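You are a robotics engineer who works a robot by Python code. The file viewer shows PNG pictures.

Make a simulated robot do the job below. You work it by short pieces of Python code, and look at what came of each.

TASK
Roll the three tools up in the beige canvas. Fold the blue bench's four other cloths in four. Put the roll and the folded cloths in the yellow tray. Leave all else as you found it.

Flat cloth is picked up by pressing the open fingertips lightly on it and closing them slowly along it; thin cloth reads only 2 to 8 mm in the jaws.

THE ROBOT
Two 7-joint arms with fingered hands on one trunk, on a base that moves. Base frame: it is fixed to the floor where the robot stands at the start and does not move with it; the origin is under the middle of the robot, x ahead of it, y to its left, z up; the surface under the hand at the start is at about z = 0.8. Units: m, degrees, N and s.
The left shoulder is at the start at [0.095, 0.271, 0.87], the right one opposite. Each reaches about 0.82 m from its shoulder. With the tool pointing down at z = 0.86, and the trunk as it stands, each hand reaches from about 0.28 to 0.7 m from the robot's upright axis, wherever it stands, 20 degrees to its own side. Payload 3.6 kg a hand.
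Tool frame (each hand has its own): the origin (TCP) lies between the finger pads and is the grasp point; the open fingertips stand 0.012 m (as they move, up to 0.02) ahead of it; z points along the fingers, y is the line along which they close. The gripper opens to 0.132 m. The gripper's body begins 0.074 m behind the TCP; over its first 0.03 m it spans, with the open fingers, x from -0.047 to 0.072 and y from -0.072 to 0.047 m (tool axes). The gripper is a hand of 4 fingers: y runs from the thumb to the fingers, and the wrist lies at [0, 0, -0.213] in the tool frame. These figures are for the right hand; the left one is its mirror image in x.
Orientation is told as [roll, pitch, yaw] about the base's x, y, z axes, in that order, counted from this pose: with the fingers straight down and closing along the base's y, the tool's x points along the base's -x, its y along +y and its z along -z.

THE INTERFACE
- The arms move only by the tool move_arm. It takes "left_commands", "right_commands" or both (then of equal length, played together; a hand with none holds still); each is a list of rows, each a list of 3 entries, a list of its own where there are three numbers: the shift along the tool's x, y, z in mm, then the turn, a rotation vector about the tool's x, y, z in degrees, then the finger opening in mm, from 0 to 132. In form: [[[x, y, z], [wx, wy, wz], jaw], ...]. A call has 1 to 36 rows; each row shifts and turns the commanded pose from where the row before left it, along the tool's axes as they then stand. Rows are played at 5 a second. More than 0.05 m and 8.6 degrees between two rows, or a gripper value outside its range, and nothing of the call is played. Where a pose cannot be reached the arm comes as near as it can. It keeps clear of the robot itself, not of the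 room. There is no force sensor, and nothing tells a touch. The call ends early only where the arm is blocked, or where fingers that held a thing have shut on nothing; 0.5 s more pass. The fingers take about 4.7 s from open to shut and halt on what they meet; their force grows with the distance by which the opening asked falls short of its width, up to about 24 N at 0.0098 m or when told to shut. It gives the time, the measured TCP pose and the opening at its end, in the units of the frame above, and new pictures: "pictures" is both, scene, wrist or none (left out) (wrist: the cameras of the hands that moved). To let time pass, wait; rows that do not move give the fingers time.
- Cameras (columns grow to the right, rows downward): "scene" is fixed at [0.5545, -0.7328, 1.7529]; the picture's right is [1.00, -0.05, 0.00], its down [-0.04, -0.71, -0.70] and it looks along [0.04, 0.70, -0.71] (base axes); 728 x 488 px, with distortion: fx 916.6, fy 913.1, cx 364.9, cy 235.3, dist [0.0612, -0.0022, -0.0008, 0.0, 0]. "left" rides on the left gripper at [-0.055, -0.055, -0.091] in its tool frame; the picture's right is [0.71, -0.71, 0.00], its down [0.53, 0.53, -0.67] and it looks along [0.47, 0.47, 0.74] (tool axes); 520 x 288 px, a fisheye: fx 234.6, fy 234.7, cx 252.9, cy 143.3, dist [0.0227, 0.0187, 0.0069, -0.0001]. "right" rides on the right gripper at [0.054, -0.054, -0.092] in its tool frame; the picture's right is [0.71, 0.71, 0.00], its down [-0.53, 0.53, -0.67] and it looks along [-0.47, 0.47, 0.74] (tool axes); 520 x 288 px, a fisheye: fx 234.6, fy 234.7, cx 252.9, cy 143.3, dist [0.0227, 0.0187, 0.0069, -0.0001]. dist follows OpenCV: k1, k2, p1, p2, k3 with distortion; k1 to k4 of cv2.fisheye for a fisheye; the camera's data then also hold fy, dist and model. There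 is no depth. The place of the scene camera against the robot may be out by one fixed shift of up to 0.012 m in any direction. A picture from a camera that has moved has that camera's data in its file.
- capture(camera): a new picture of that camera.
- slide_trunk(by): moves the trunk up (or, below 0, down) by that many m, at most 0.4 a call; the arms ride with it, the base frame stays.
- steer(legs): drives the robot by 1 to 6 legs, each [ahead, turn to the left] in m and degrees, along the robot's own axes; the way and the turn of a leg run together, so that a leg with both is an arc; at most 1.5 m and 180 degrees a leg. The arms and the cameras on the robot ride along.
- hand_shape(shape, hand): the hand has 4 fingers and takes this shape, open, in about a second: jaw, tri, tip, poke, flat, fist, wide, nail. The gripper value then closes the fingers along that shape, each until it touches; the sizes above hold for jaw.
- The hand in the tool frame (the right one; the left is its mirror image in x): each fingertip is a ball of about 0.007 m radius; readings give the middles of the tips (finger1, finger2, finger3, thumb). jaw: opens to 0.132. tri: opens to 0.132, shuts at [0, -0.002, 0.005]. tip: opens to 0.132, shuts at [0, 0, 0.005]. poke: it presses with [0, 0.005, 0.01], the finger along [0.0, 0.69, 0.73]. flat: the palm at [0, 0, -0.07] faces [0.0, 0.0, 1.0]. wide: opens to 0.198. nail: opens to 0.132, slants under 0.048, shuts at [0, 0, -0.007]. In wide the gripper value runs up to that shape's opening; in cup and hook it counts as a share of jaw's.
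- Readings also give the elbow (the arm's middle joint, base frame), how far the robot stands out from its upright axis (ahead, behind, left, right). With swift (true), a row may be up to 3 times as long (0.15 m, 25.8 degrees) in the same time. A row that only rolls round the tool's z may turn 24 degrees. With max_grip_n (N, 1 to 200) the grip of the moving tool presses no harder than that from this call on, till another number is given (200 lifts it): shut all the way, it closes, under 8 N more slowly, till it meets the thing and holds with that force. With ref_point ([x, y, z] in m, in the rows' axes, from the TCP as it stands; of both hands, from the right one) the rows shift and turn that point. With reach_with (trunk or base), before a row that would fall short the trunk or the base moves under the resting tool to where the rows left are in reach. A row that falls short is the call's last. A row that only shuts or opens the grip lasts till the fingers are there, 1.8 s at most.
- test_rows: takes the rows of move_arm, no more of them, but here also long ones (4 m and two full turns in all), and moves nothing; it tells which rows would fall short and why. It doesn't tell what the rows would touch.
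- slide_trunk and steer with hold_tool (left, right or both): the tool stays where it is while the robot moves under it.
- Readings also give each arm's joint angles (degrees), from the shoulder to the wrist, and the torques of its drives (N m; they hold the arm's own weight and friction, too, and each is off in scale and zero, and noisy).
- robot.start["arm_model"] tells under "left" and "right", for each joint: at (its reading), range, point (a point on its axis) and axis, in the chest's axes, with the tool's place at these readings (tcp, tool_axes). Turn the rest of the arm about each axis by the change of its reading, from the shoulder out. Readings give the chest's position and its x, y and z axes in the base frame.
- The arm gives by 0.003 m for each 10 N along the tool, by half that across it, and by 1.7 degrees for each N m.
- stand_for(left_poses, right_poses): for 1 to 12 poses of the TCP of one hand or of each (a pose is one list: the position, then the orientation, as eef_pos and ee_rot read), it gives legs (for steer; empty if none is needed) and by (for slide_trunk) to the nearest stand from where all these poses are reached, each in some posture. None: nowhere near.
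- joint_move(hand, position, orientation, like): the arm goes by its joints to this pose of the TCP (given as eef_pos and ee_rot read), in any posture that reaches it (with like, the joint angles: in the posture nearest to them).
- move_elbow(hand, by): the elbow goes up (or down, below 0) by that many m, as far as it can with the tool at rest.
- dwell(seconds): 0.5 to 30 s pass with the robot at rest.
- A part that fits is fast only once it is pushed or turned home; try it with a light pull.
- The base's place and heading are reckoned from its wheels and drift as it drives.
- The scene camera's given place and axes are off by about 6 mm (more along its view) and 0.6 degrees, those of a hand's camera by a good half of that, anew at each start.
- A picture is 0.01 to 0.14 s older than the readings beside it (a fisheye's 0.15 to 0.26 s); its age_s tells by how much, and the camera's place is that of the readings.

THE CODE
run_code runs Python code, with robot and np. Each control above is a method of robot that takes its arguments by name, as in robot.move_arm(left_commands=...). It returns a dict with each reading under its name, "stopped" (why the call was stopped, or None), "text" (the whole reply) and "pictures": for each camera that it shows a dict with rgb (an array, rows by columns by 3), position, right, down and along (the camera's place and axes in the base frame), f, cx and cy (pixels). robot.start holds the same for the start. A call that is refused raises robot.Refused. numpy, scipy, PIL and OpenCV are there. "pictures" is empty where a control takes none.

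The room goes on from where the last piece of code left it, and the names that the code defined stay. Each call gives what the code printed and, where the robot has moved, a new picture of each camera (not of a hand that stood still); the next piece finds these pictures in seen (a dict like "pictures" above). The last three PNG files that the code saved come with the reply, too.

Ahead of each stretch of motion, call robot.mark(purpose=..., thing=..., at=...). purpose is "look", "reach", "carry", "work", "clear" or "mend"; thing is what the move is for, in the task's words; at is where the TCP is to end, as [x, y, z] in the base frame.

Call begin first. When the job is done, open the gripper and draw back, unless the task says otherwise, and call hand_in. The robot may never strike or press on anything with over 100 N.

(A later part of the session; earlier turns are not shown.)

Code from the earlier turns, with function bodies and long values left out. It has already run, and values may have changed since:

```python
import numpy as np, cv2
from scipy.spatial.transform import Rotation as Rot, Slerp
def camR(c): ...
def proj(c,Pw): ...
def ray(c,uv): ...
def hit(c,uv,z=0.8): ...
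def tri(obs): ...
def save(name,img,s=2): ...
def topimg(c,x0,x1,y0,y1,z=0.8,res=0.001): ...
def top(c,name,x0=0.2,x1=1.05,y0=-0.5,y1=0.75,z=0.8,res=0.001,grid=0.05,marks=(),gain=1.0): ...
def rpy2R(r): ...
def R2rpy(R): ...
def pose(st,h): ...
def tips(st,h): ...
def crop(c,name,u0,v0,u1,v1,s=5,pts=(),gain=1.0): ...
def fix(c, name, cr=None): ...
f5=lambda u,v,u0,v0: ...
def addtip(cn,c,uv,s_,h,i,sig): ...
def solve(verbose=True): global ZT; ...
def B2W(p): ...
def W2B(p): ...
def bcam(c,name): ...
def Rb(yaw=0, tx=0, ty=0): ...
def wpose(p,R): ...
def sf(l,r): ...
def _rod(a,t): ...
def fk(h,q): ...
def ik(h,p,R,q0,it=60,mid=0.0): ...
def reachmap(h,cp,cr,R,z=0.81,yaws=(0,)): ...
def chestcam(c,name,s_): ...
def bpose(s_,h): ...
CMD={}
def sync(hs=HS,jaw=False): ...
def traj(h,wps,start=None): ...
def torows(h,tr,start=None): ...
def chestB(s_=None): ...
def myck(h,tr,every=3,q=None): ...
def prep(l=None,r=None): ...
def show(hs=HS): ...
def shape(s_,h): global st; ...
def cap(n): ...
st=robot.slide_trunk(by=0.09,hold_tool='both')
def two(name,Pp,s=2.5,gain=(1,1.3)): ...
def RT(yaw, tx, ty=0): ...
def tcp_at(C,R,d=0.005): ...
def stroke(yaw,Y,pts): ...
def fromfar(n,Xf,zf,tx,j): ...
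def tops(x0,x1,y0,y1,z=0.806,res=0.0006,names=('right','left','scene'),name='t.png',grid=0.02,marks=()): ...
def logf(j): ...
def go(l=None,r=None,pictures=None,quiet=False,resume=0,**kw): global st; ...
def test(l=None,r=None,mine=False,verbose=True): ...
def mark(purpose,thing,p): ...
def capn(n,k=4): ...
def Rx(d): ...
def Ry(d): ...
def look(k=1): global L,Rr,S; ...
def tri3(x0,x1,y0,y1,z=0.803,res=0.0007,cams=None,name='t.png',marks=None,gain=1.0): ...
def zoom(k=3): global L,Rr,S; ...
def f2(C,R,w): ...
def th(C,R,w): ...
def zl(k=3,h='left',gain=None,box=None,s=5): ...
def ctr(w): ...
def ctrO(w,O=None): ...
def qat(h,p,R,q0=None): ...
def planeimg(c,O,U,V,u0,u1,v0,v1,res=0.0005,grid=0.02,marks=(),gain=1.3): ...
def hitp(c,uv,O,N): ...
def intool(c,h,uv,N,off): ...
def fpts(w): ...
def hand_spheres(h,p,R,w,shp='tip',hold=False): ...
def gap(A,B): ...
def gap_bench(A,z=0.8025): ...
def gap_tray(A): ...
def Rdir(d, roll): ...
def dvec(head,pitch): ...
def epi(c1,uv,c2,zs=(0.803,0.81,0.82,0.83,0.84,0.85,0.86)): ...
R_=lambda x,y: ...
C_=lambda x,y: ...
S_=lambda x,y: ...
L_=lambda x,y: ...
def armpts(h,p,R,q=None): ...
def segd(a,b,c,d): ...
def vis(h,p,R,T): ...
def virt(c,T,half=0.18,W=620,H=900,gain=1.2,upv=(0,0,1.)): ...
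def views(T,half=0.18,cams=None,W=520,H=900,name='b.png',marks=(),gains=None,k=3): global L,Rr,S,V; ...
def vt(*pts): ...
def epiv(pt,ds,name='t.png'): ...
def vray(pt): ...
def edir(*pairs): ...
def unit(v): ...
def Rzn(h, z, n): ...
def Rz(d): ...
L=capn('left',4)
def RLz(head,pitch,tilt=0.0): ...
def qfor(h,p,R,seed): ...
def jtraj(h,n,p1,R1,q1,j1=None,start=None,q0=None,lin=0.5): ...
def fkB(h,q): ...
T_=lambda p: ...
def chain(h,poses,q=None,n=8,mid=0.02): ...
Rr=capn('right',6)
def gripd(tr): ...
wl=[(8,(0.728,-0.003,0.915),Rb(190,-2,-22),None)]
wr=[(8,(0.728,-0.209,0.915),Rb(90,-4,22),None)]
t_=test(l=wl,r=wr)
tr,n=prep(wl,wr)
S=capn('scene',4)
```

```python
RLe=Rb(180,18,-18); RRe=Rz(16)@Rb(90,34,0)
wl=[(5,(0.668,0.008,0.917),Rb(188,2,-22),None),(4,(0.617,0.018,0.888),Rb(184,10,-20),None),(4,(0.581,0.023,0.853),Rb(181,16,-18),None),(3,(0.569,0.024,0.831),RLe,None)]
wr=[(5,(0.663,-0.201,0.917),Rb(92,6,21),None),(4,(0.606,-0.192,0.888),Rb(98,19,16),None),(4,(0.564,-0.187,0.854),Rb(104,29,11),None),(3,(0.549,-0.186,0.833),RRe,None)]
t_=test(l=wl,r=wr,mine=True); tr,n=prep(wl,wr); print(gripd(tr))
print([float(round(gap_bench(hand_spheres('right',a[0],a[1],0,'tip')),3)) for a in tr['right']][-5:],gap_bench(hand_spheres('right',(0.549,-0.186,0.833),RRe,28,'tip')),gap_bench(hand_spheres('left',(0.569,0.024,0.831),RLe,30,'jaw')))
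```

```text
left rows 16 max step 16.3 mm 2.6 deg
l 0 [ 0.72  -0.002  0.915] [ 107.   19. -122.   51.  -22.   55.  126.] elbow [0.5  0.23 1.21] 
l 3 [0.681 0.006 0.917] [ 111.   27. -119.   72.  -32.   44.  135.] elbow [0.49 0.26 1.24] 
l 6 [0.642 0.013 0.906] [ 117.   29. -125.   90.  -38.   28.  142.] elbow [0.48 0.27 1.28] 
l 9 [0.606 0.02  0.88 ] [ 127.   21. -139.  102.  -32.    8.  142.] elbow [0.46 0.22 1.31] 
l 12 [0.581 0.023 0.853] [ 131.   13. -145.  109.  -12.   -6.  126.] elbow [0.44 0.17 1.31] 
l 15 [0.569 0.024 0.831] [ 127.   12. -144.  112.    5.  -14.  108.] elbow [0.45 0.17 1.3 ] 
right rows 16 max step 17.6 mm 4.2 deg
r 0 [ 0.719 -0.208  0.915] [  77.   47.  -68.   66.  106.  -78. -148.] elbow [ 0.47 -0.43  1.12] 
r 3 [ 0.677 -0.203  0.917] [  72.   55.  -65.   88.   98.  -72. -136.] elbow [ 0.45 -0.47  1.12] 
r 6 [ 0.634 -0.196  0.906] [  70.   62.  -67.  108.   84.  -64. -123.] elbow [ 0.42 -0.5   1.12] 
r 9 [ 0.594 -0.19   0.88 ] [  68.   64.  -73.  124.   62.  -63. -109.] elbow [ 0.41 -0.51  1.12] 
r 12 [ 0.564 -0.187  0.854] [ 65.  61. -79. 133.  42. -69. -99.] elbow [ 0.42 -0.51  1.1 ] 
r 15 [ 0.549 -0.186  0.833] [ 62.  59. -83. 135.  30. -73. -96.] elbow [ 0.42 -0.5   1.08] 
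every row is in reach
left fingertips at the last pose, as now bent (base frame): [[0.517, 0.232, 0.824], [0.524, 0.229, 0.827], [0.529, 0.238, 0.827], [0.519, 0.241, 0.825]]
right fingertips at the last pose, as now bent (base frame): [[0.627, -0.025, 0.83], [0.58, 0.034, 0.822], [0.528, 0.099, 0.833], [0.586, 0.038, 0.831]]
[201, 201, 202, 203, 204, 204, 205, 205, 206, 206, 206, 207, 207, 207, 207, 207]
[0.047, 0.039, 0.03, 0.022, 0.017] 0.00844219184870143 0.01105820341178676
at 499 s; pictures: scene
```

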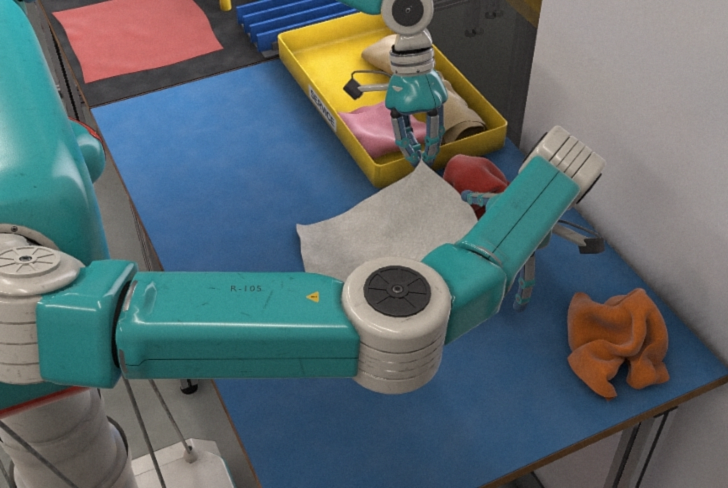

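```python
RLe=Rb(176,8,-14)
wl=[(5,(0.668,0.008,0.917),Rb(186,0,-20),None),(4,(0.617,0.018,0.888),Rb(182,4,-17),None),(4,(0.581,0.022,0.853),Rb(178,7,-15),None),(3,(0.569,0.023,0.831),RLe,None)]
t_=test(l=wl,r=wr); assert 'every row is in reach' in t_; tr,n=prep(wl,wr); print(gripd(tr))
mark('work','grey cloth',(0.549,-0.186,0.833))
go(l=wl,r=wr); look(2); tri3(0.48,0.72,-0.26,0.09,z=0.805,res=0.0005,gain=1.2)
```

```text
left rows 16 max step 16.3 mm 1.8 deg
right rows 16 max step 17.6 mm 4.2 deg
every row is in reach
left fingertips at the last pose, as now bent (base frame): [[0.516, 0.231, 0.825], [0.523, 0.228, 0.826], [0.529, 0.236, 0.826], [0.519, 0.24, 0.825]]
right fingertips at the last pose, as now bent (base frame): [[0.627, -0.025, 0.83], [0.58, 0.034, 0.822], [0.528, 0.099, 0.833], [0.586, 0.038, 0.831]]
[201, 202, 202, 203, 204, 205, 205, 206, 206, 206, 206, 206, 206, 206, 207, 207]
t 502.7
left p [0.57   0.0233 0.8324] err mm [1.  0.3 1.4] deg [ 0. -0.  0.] w 0.0 jaw q [ 127.   12. -142.  104.  -26.    6.  134.] tau [12.93, 5.53, 1.08, -3.17, -0.06, -0.01, 0.02]
right p [ 0.5483 -0.1857  0.8337] err mm [-0.7  0.3  0.7] deg [ 0.1  0.1 -0.2] w 0.0 tip q [ 63.  59. -83. 136.  30. -73. -95.] tau [10.96, 5.06, 4.52, 2.36, -0.36, -0.04, -0.15]
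at 503 s; pictures: scene, right, left, b.png, t.png
```

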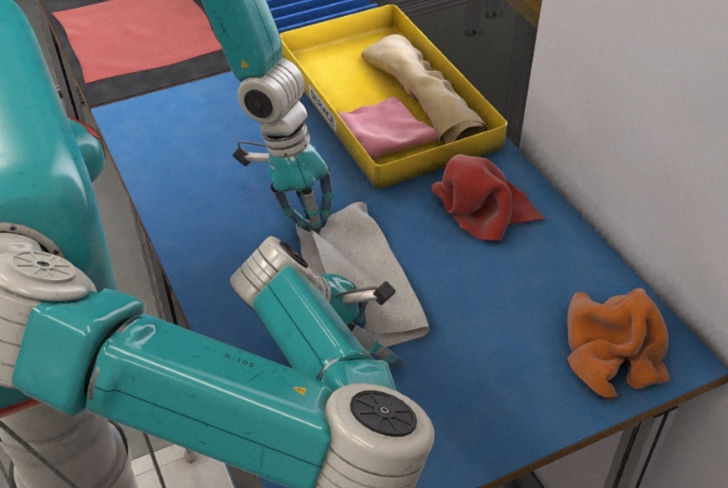

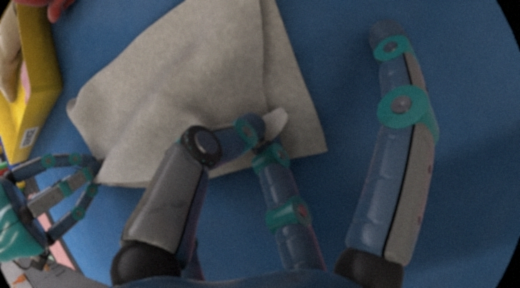

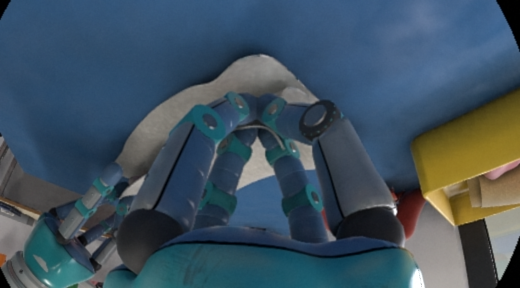

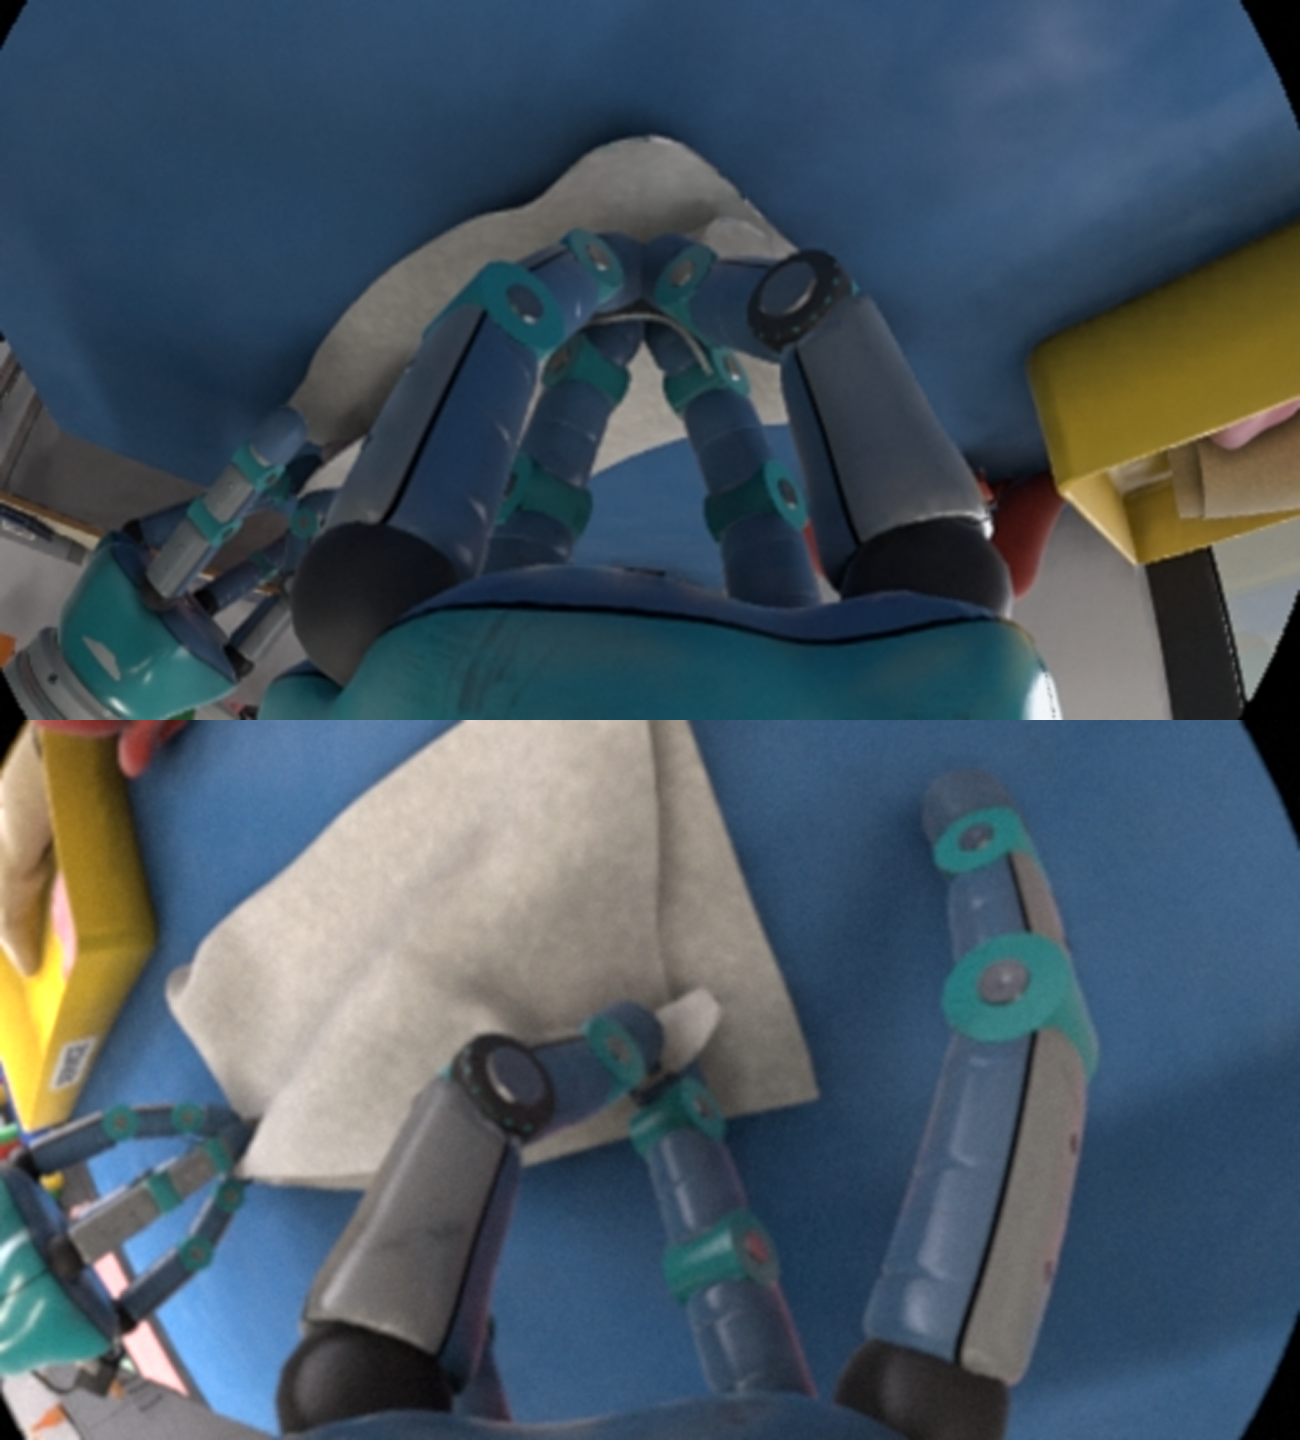

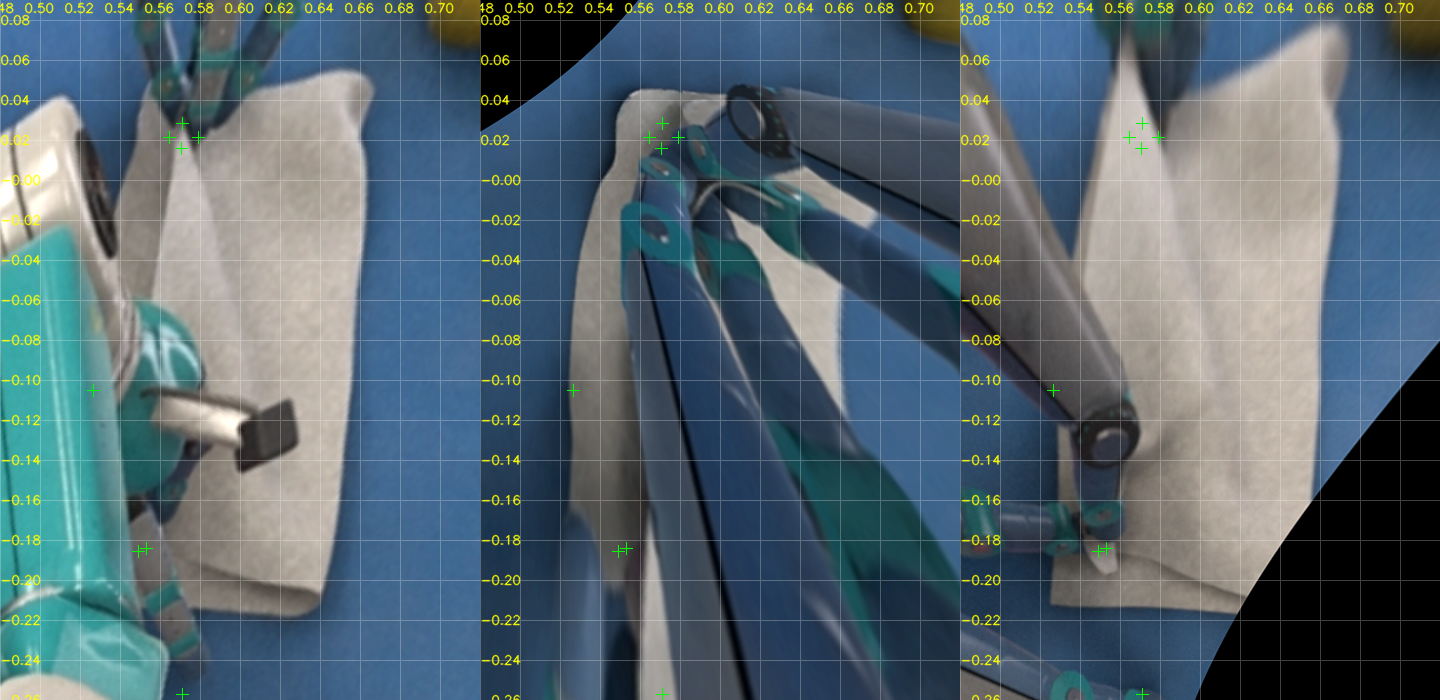

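```python
wr=[(4,(0.545,-0.201,0.831),RRe,None)]
go(r=wr); zoom(2)
```

```text
t 503.7
right p [ 0.5445 -0.1995  0.8317] err mm [-0.5  1.5  0.7] deg [ 0.1  0.  -0.1] w 0.0 tip q [ 62.  62. -84. 137.  30. -71. -96.] tau [9.74, 7.32, 3.66, 1.87, -0.27, -0.84, -0.13]
at 504 s; pictures: scene, right, b.png
```

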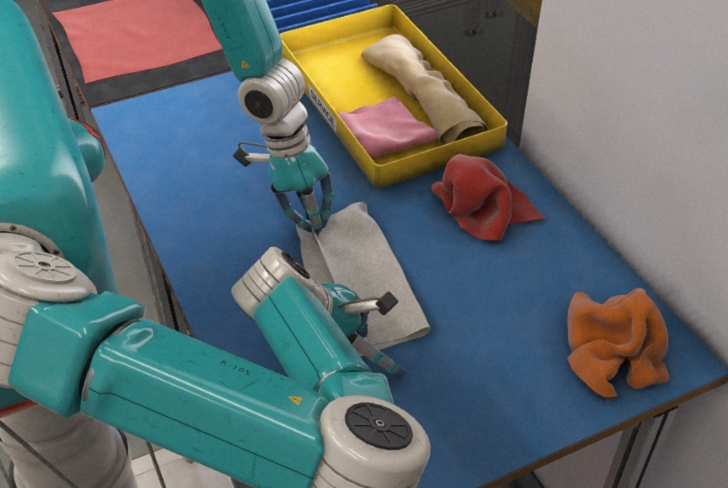

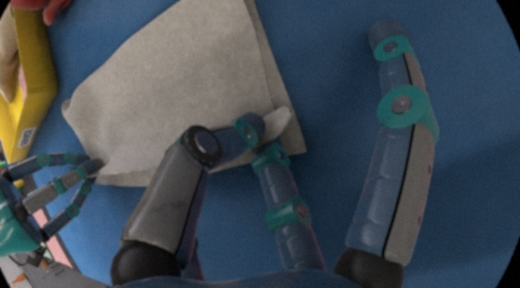

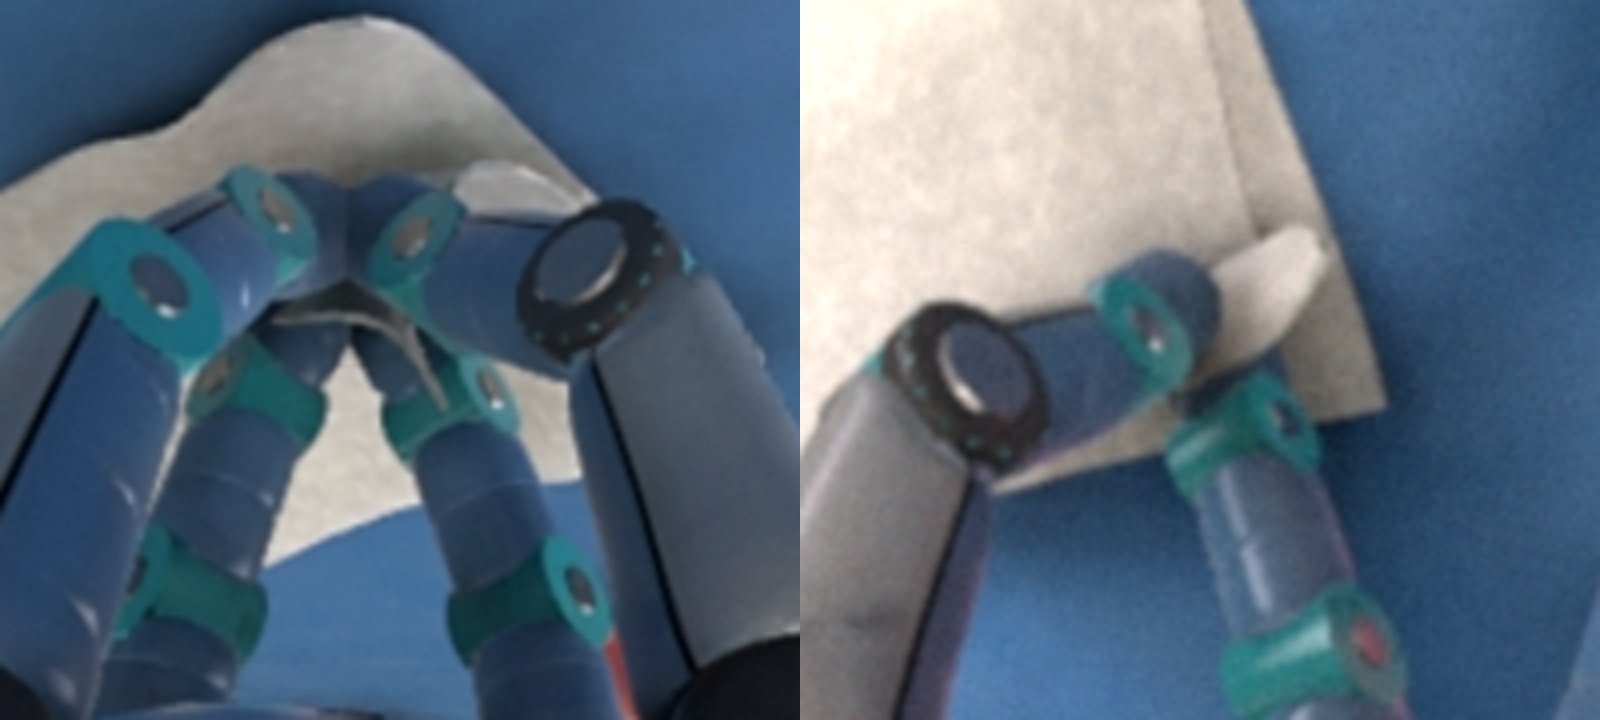

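```python
pl0=CMD['left'][0].copy(); pr0=CMD['right'][0].copy()
RG2=Rdir(dvec(-88,36),116)
wr=[(5,pr0+[0,0.001,0.003],RRe,28),(4,pr0+[-0.016,-0.008,0.022],RRe,32),(4,pr0+[-0.005,0.01,0.07],Rb(100,22,6),36),(9,(0.625,-0.03,0.905),Rb(92,4,0),36)]
wl=[(5,pl0+[0,0,0.001],RLe,30),(4,pl0+[-0.014,0.016,0.014],RLe,38),(4,pl0+[-0.018,0.05,0.05],Rb(170,4,-22),44),(9,(0.555,0.185,0.935),Slerp([0,1],Rot.from_matrix([RLe,RG2]))(0.85).as_matrix(),44)]
t_=test(l=wl,r=wr,mine=True); tr,n=prep(wl,wr)
print([float(round(gap(hand_spheres('left',*a,'jaw'),hand_spheres('right',*b,'tip')),3)) for a,b in zip(tr['left'],tr['right'])])
print(min(gap_bench(hand_spheres('right',*b,'tip')) for b in tr['right']),min(gap_bench(hand_spheres('left',*b,'jaw')) for b in tr['left']))
print(np.round(RG2,2),np.round(RG2@np.array([-1,-1,0])/2**.5,2))
```

```text
left rows 22 max step 16.7 mm 3.4 deg
l 0 [0.569 0.023 0.831] [ 126.   12. -143.  103.  -22.    5.  131.] elbow [0.46 0.17 1.3 ] 
l 3 [0.569 0.023 0.832] [ 127.   11. -143.  103.  -14.    5.  123.] elbow [0.45 0.17 1.3 ] 
l 6 [0.563 0.028 0.836] [ 128.   12. -144.  106.   -8.    4.  118.] elbow [0.45 0.17 1.3 ] 
l 9 [0.553 0.046 0.852] [ 129.   17. -144.  111.   -5.    3.  111.] elbow [0.45 0.19 1.32] 
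l 12 [0.551 0.073 0.881] [ 127.   32. -141.  114.  -12.    8.  102.] elbow [0.45 0.28 1.33] 
l 15 [0.552 0.112 0.903] [ 121.   50. -137.  119.  -22.   10.   95.] elbow [0.44 0.38 1.31] 
l 18 [0.554 0.156 0.923] [ 107.   70. -123.  119.  -34.   21.   90.] elbow [0.4  0.48 1.26] 
l 21 [0.555 0.185 0.935] [  89.   80. -104.  116.  -33.   31.   80.] elbow [0.36 0.52 1.21] 
right rows 22 max step 26.3 mm 3.7 deg
r 0 [ 0.545 -0.201  0.831] [ 62.  62. -84. 136.  29. -71. -96.] elbow [ 0.41 -0.51  1.08] 
r 3 [ 0.545 -0.2    0.833] [ 62.  62. -84. 136.  30. -71. -96.] elbow [ 0.41 -0.51  1.08] 
r 6 [ 0.537 -0.205  0.841] [ 62.  63. -84. 139.  30. -72. -95.] elbow [ 0.4  -0.52  1.09] 
r 9 [ 0.53  -0.207  0.864] [ 66.  65. -82. 141.  37. -73. -95.] elbow [ 0.4  -0.52  1.11] 
r 12 [ 0.54  -0.191  0.901] [ 76.  63. -79. 136.  60. -75. -96.] elbow [ 0.43 -0.5   1.15] 
r 15 [ 0.565 -0.145  0.903] [ 83.  52. -80. 122.  72. -77. -96.] elbow [ 0.47 -0.44  1.16] 
r 18 [ 0.601 -0.077  0.904] [  89.   37.  -82.  101.   82.  -78. -100.] elbow [ 0.5  -0.36  1.16] 
r 21 [ 0.625 -0.03   0.905] [  93.   26.  -83.   82.   90.  -80. -107.] elbow [ 0.51 -0.3   1.16] 
every row is in reach
left fingertips at the last pose, as now bent (base frame): [[0.442, 0.374, 0.929], [0.448, 0.37, 0.935], [0.456, 0.375, 0.933], [0.448, 0.381, 0.927]]
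right fingertips at the last pose, as now bent (base frame): [[0.622, 0.137, 0.902], [0.587, 0.204, 0.896], [0.558, 0.282, 0.904], [0.594, 0.207, 0.901]]
[0.101, 0.1, 0.098, 0.096, 0.094, 0.096, 0.101, 0.108, 0.113, 0.115, 0.116, 0.119, 0.122, 0.126, 0.127, 0.122, 0.116, 0.112, 0.11, 0.109, 0.106, 0.105]
0.009442191848701431 0.013405918662905414
[[ 0.91 -0.42  0.03]
 [-0.23 -0.54 -0.81]
 [ 0.35  0.73 -0.59]] [-0.34  0.54 -0.76]
at 504 s; pictures: scene
```

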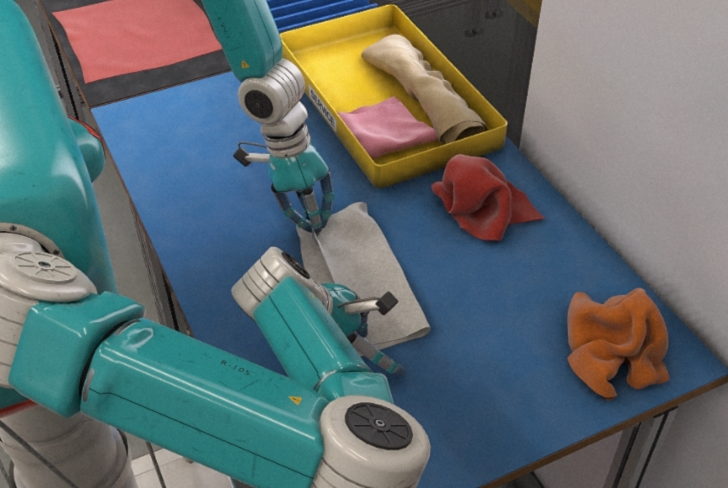

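```python
wr=[(5,pr0+[0,0.001,0.003],RRe,28),(4,pr0+[-0.012,-0.008,0.022],RRe,32),(5,pr0+[0.0,0.012,0.075],Rb(98,20,6),36)]
wl=[(5,pl0+[0,0,0.001],RLe,30),(4,pl0+[-0.014,0.016,0.014],RLe,38),(5,pl0+[-0.018,0.065,0.06],Rb(168,4,-24),44)]
t_=test(l=wl,r=wr); assert 'every row is in reach' in t_
mark('clear','grey cloth',wr[-1][1])
go(l=wl,r=wr); look(2); tri3(0.48,0.72,-0.26,0.09,z=0.805,res=0.0005,gain=1.2)
```

```text
left rows 14 max step 16.9 mm 3.0 deg
right rows 14 max step 14.6 mm 3.7 deg
every row is in reach
left fingertips at the last pose, as now bent (base frame): [[0.474, 0.284, 0.885], [0.481, 0.28, 0.887], [0.488, 0.287, 0.886], [0.479, 0.292, 0.884]]
right fingertips at the last pose, as now bent (base frame): [[0.615, -0.035, 0.899], [0.574, 0.028, 0.896], [0.534, 0.1, 0.91], [0.58, 0.031, 0.903]]
t 508.1
left p [0.5519 0.0879 0.8926] err mm [ 0.9 -0.1  1.6] deg [ 0.1 -0.1 -0.1] w 0.0431 jaw q [ 124.   40. -138.  116.  -35.   10.  118.] tau [13.32, 2.34, 2.75, -2.85, 0.04, -0.19, 0.12]
right p [ 0.5445 -0.1891  0.9069] err mm [-0.5 -0.1  0.9] deg [-0.2 -0.1  0.1] w 0.0352 tip q [ 76.  62. -75. 134.  64. -77. -97.] tau [11.4, 4.8, 4.93, 1.28, -0.39, 0.05, -0.13]
at 508 s; pictures: scene, right, left, b.png, t.png
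```

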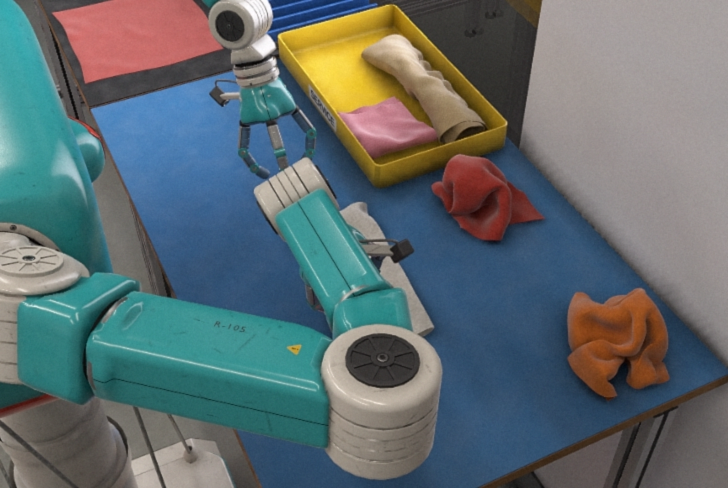

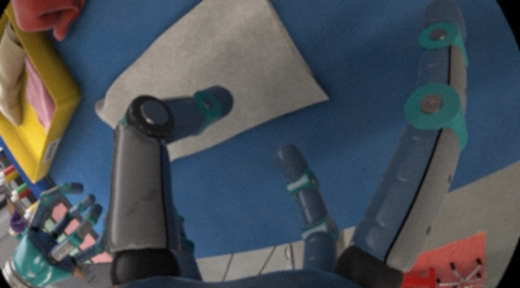

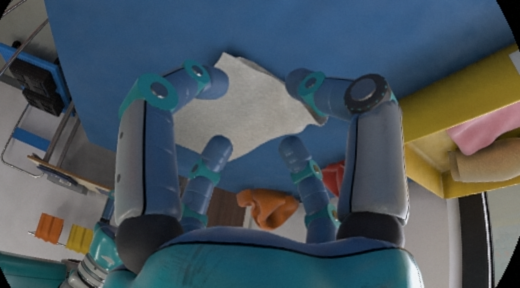

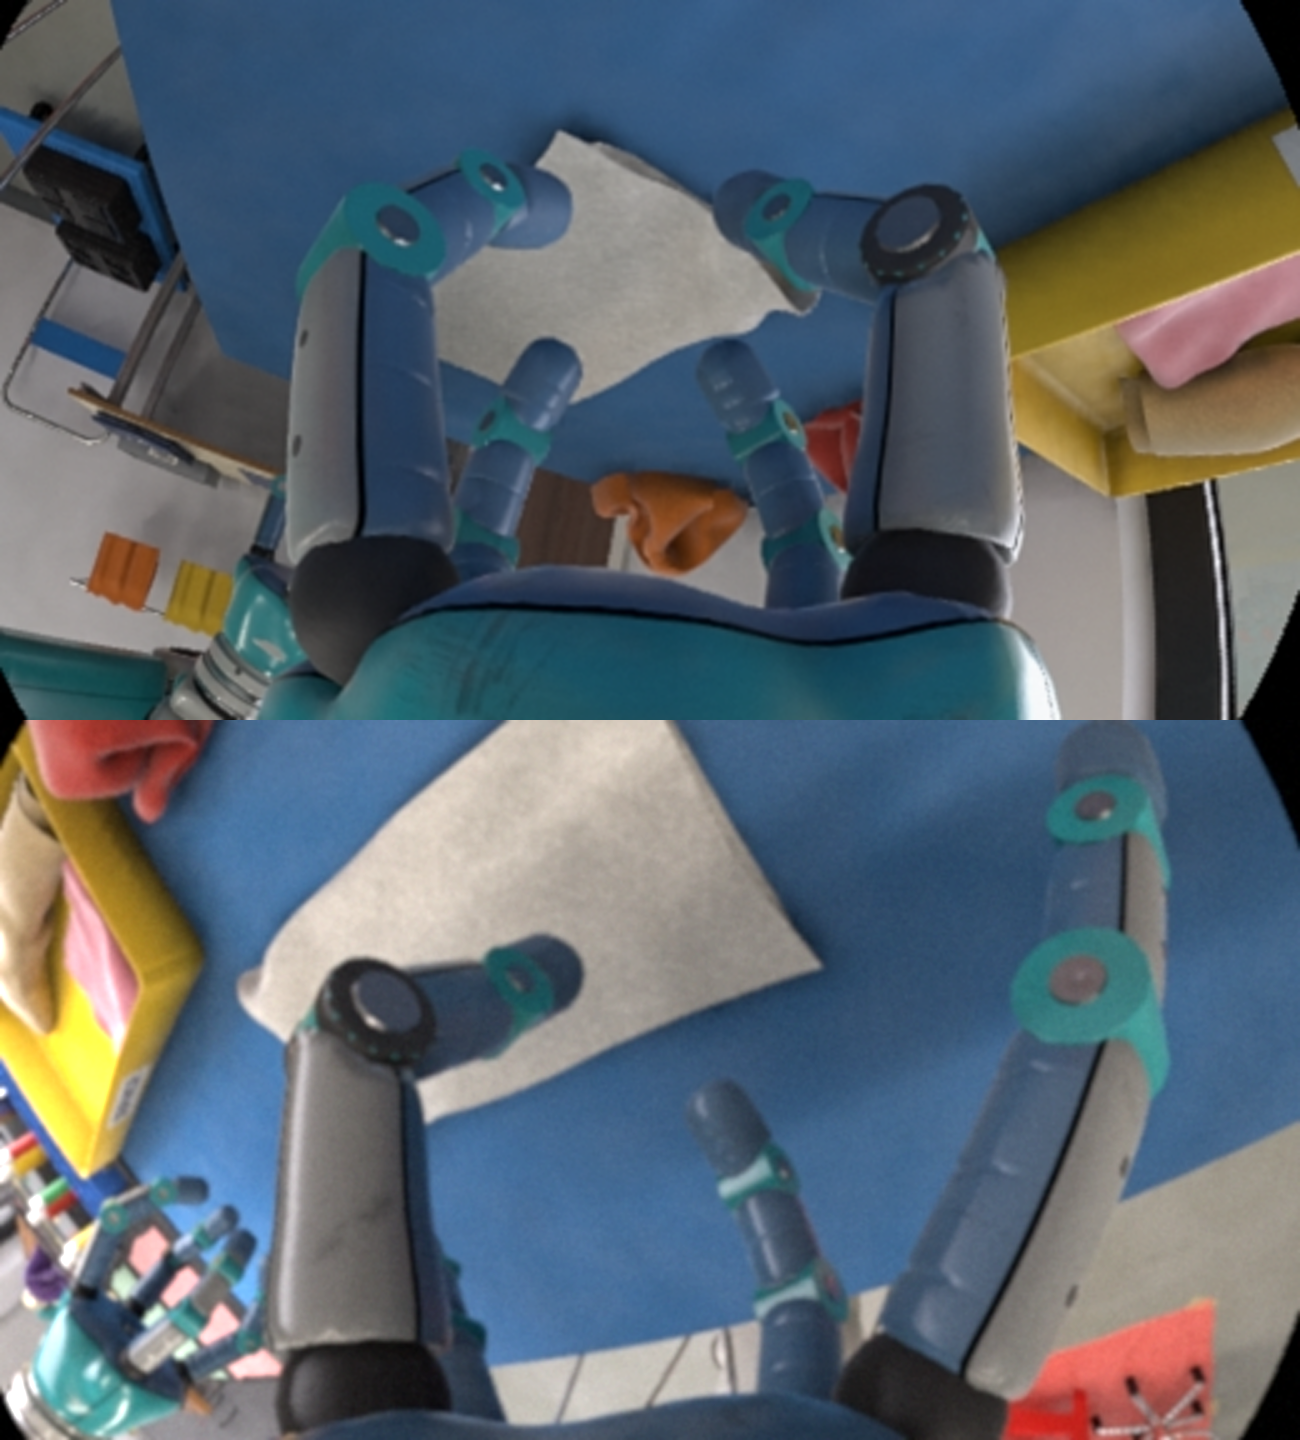

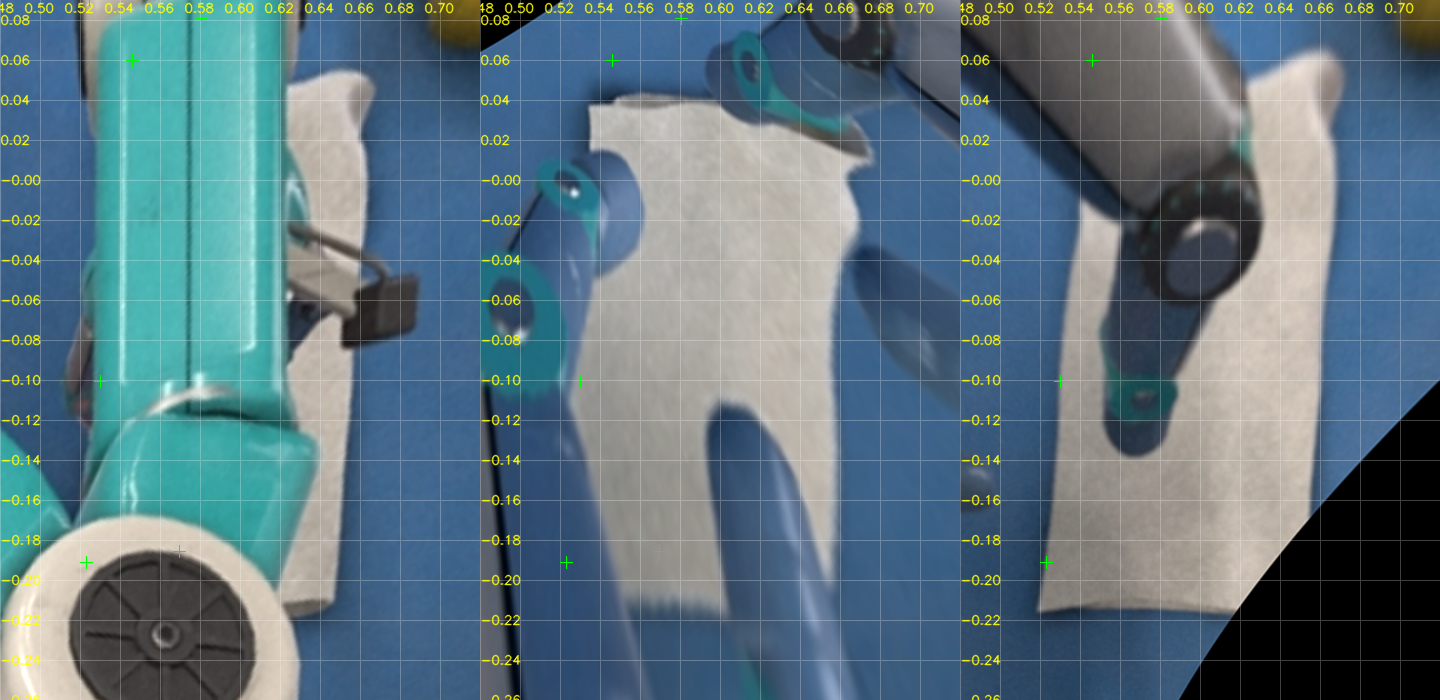

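```python
RP=Rb(86,0,0); PP=np.array([0.647,0.022,0.8145])
wr=[(8,(0.615,-0.05,0.895),Rb(89,6,2),32),(5,(PP[0]-0.002,PP[1]-0.006,0.858),RP,30)]
wl=[(13,(0.565,0.195,0.935),Slerp([0,1],Rot.from_matrix([RLe,RG2]))(0.9).as_matrix(),44)]
t_=test(l=wl,r=wr); assert 'every row is in reach' in t_; tr,n=prep(wl,wr)
print([float(round(gap(hand_spheres('left',*a,'jaw'),hand_spheres('right',*b,'tip')),3)) for a,b in zip(tr['left'],tr['right'])],gap_tray(hand_spheres('right',PP,RP,30,'tip')),gap_tray(hand_spheres('left',*tr['left'][-1],'jaw')))
mark('reach','grey cloth',PP)
go(l=wl,r=wr); look(2); tri3(0.52,0.72,-0.08,0.10,z=0.808,res=0.0004,gain=1.2,cams=(L,Rr))
```

```text
left rows 13 max step 11.4 mm 2.4 deg
right rows 13 max step 22.9 mm 2.3 deg
every row is in reach
left fingertips at the last pose, as now bent (base frame): [[0.426, 0.385, 0.923], [0.449, 0.369, 0.953], [0.48, 0.393, 0.943], [0.457, 0.41, 0.913]]
right fingertips at the last pose, as now bent (base frame): [[0.622, 0.165, 0.868], [0.569, 0.248, 0.853], [0.565, 0.342, 0.862], [0.616, 0.264, 0.854]]
[0.132, 0.126, 0.118, 0.109, 0.102, 0.098, 0.097, 0.094, 0.093, 0.094, 0.097, 0.101, 0.105] 0.026399507007343538 0.11221121762663376
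t 511.2
left p [0.566  0.1955 0.9365] err mm [1.  0.5 1.5] deg [ 0.1 -0.4  0. ] w 0.0431 jaw q [  89.   80. -105.  113.  -26.   34.   71.] tau [11.55, 2.65, 4.96, -1.15, 0.19, -0.1, 0.12]
right p [0.6453 0.0157 0.8586] err mm [ 0.3 -0.3  0.6] deg [ 0.1 -0.  -0.1] w 0.0306 tip q [  86.   12.  -76.   61.   85.  -84. -110.] tau [15.95, 4.79, 4.81, 1.37, -0.16, 0.06, -0.07]
at 511 s; pictures: scene, right, left, b.png, t.png
```

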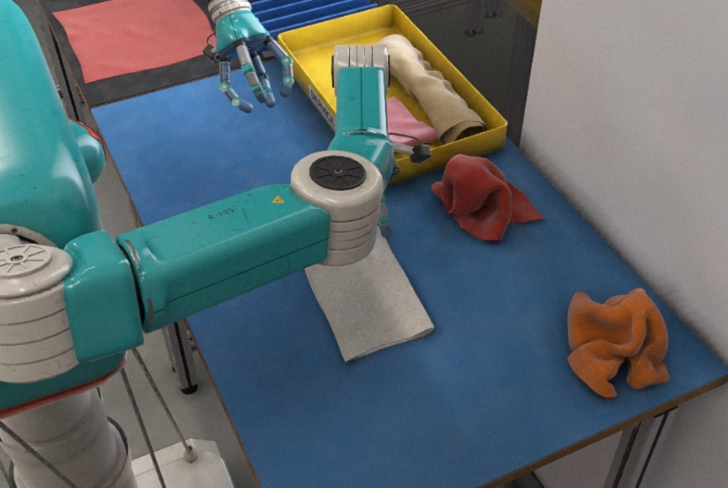

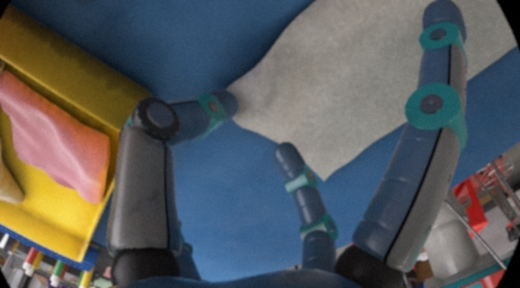

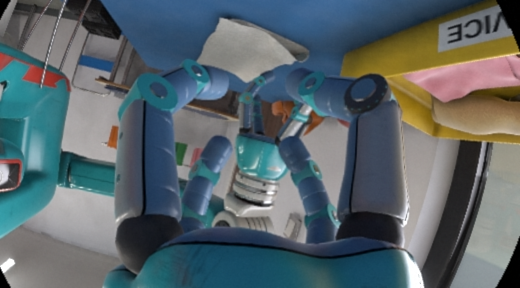

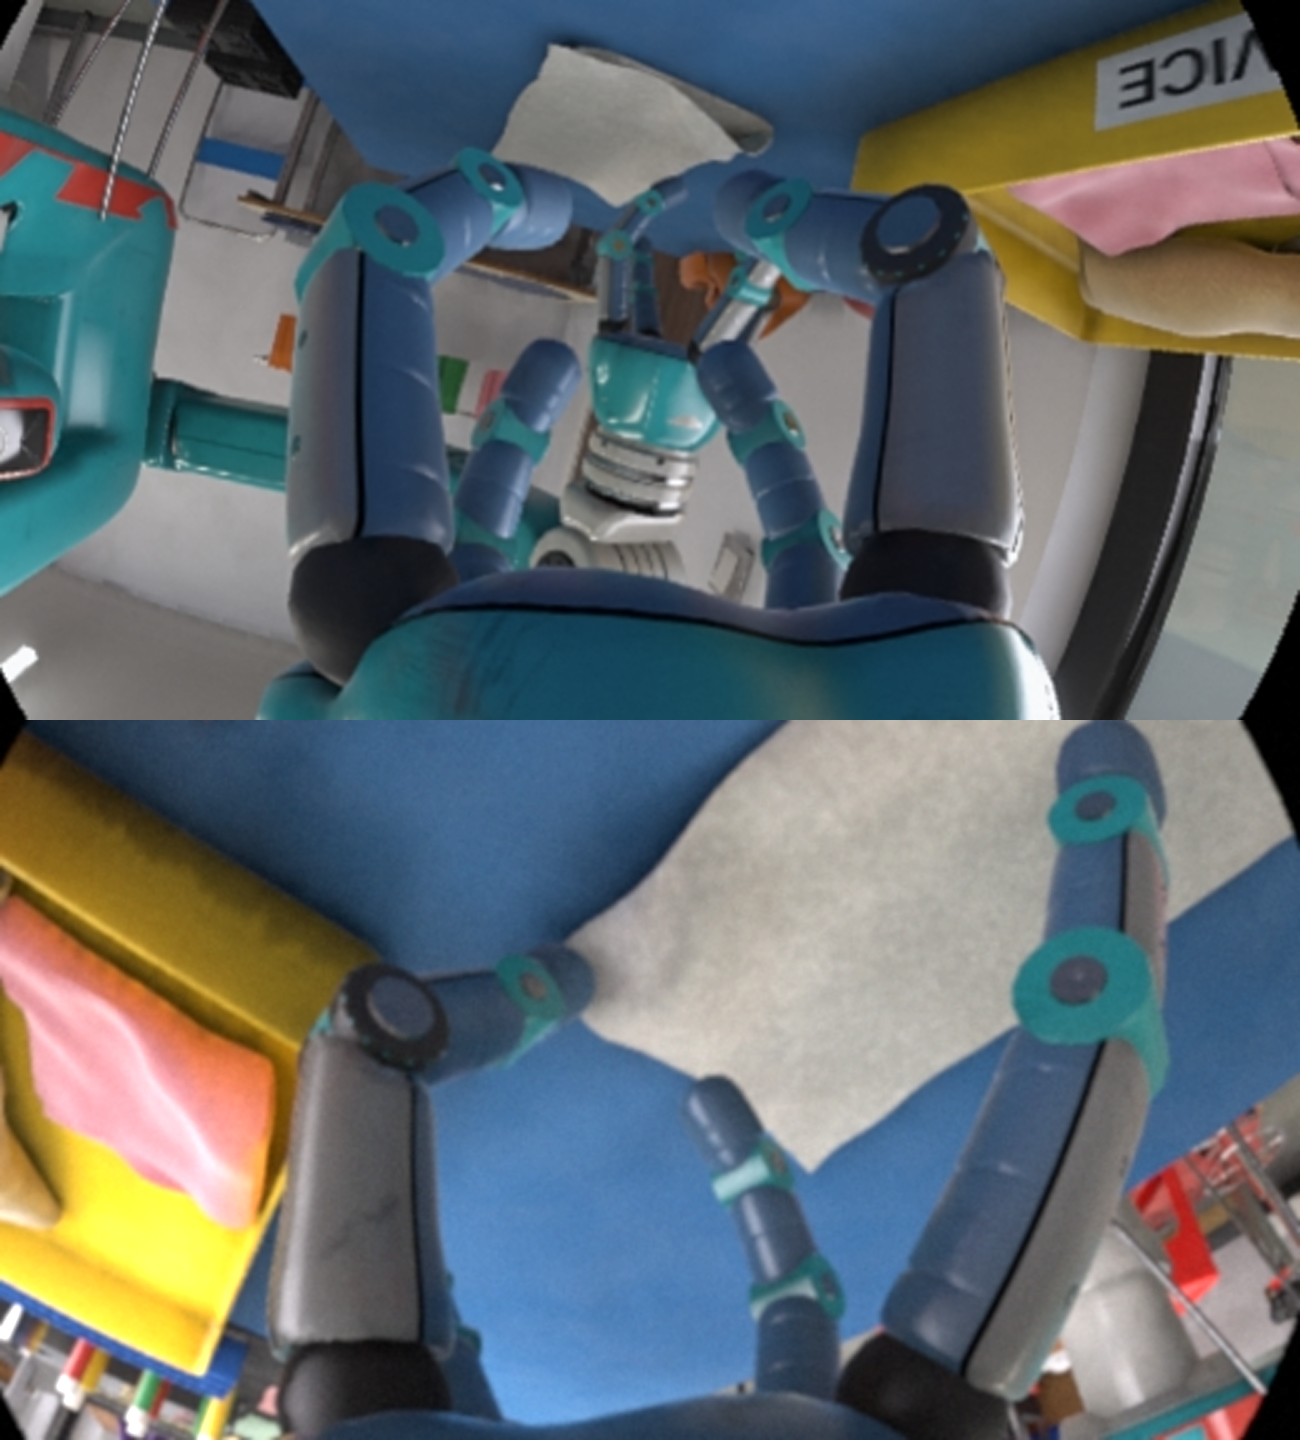

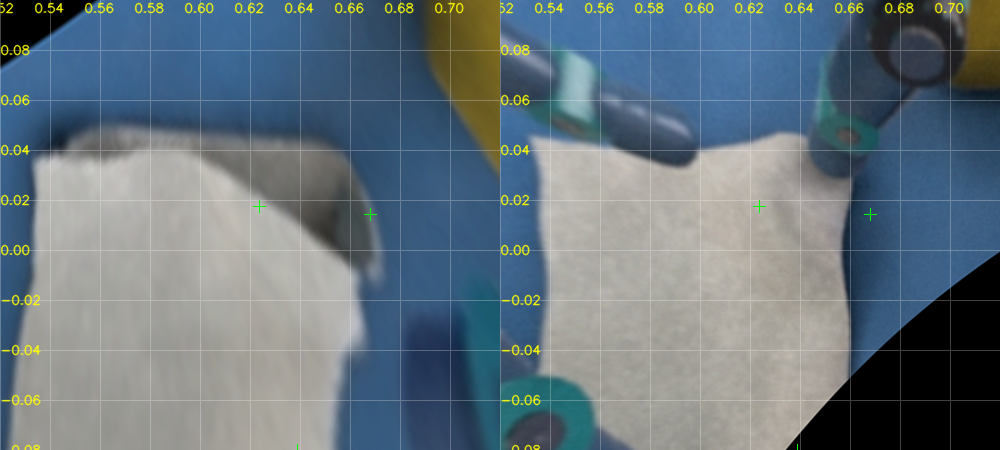

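```python
PP=np.array([0.648,0.021,0.8150])
wr=[(5,PP,RP,30),(1,None,None,None)]
go(r=wr,max_grip_n=6,quiet=True); show(['right'])
go(r=[(4,PP+[-0.004,0,0],RP,16)],max_grip_n=6,quiet=True)
go(r=[(3,PP+[-0.008,0,-0.0008],RP,4),(1,None,None,0)],max_grip_n=8,quiet=True); print(st['right_gripper_width']); go(r=[(1,None,None,0)],max_grip_n=24)
views(PP,0.06,H=600,k=2)
```

```text
right p [0.6479 0.0204 0.8161] err mm [-0.1 -0.6  1.1] deg [ 0.1 -0.  -0.1] w 0.0306 tip q [  83.    8.  -77.   55.   82.  -81. -113.] tau [15.56, 4.19, 4.46, 1.33, -0.08, -0.07, -0.09]
0.0128
t 516.5
right p [0.6399 0.0201 0.8149] err mm [-0.1 -0.9  0.7] deg [ 0.1 -0.1 -0.1] w 0.0117 tip q [  82.    9.  -78.   58.   82.  -81. -110.] tau [16.02, 3.6, 4.71, 1.07, 0.0, -0.03, -0.11]
at 516 s; pictures: scene, right, b.png
```

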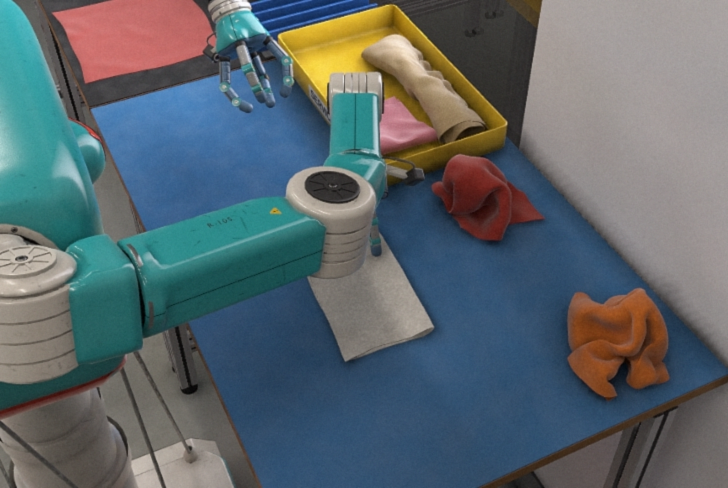

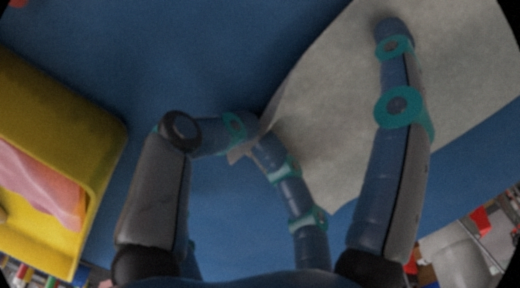

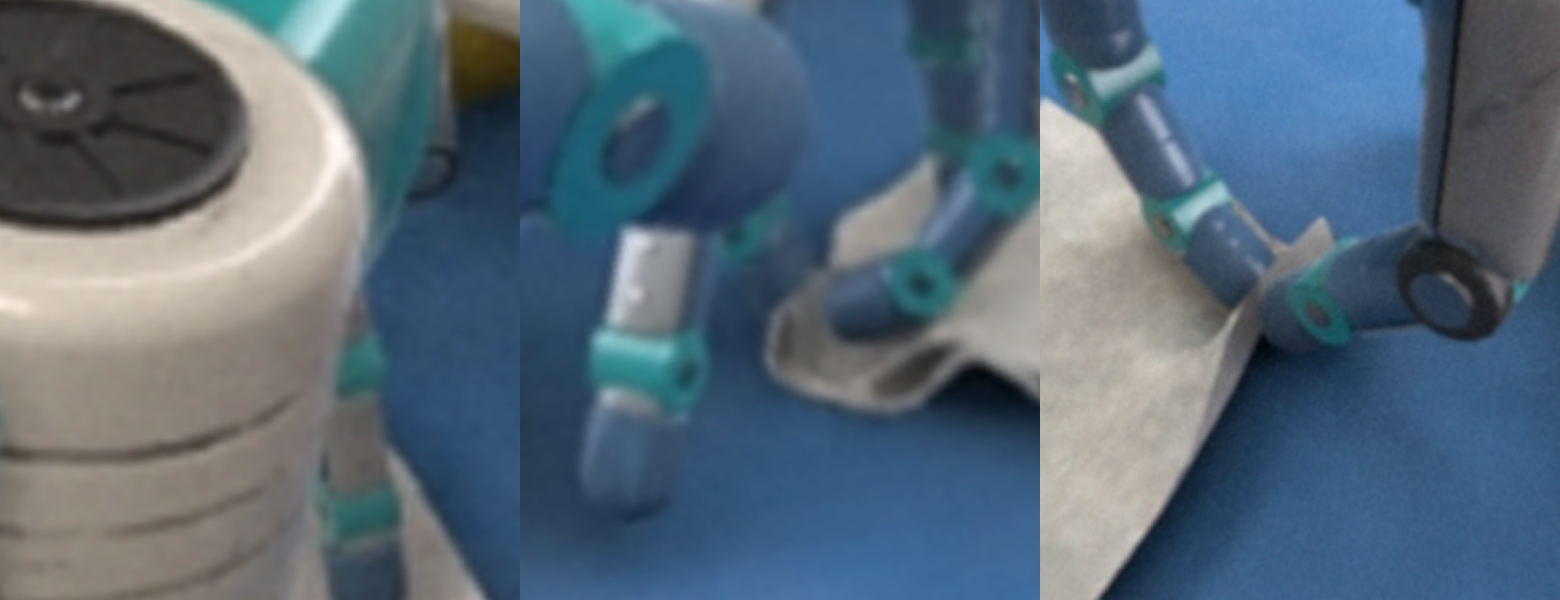

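```python
p0=CMD['right'][0].copy()
wr=[(4,p0+[-0.003,0,0.03],Rb(84,0,8),None),(7,(0.615,0.022,0.899),Rb(72,0,40),None)]
t_=test(r=wr); assert 'every row is in reach' in t_
print([float(round(gap_bench(hand_spheres('right',b[0],b[1],11,'tip',True)),3)) for b in traj('right',wr)])
wl=[(3,None,None,None),(8,(0.578,0.135,0.905),RG2,44)]
tr,n=prep(wl,wr); print([float(round(gap(hand_spheres('left',*a,'jaw'),hand_spheres('right',b[0],b[1],11,'tip',True)),3)) for a,b in zip(tr['left'],tr['right'])])
assert 'every row is in reach' in test(l=wl,r=wr)
mark('work','grey cloth',(0.615,0.022,0.899))
go(l=wl,r=wr); views((0.585,0.035,0.855),0.08,H=700,k=2)
```

```text
right rows 11 max step 10.1 mm 5.5 deg
every row is in reach
right fingertips at the last pose, as now bent (base frame): [[0.561, 0.192, 0.851], [0.557, 0.25, 0.9], [0.563, 0.312, 0.943], [0.569, 0.252, 0.896]]
[0.004, 0.009, 0.015, 0.02, 0.023, 0.027, 0.03, 0.034, 0.037, 0.039, 0.04]
[0.125, 0.121, 0.117, 0.112, 0.102, 0.089, 0.073, 0.058, 0.05, 0.048, 0.049]
left rows 11 max step 12.0 mm 0.6 deg
right rows 11 max step 10.1 mm 5.5 deg
every row is in reach
left fingertips at the last pose, as now bent (base frame): [[0.461, 0.334, 0.892], [0.482, 0.319, 0.924], [0.514, 0.342, 0.914], [0.493, 0.357, 0.882]]
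right fingertips at the last pose, as now bent (base frame): [[0.561, 0.192, 0.851], [0.557, 0.25, 0.9], [0.563, 0.312, 0.943], [0.569, 0.252, 0.896]]
t 519.2
left p [0.579  0.1351 0.9062] err mm [1.  0.1 1.2] deg [ 0.1 -0.3  0.1] w 0.0431 jaw q [  83.   70. -101.  109.  -24.   28.   68.] tau [13.08, 3.36, 5.21, -1.18, 0.24, -0.06, 0.12]
right p [0.6157 0.0212 0.8998] err mm [ 0.7 -0.8  0.8] deg [-0.2  0.2 -0.1] w 0.0114 tip q [ 67.  32. -60.  91.  88. -60. -98.] tau [15.55, 3.42, 5.82, 1.72, 0.17, 0.28, -0.18]
at 519 s; pictures: scene, right, left, b.png
```

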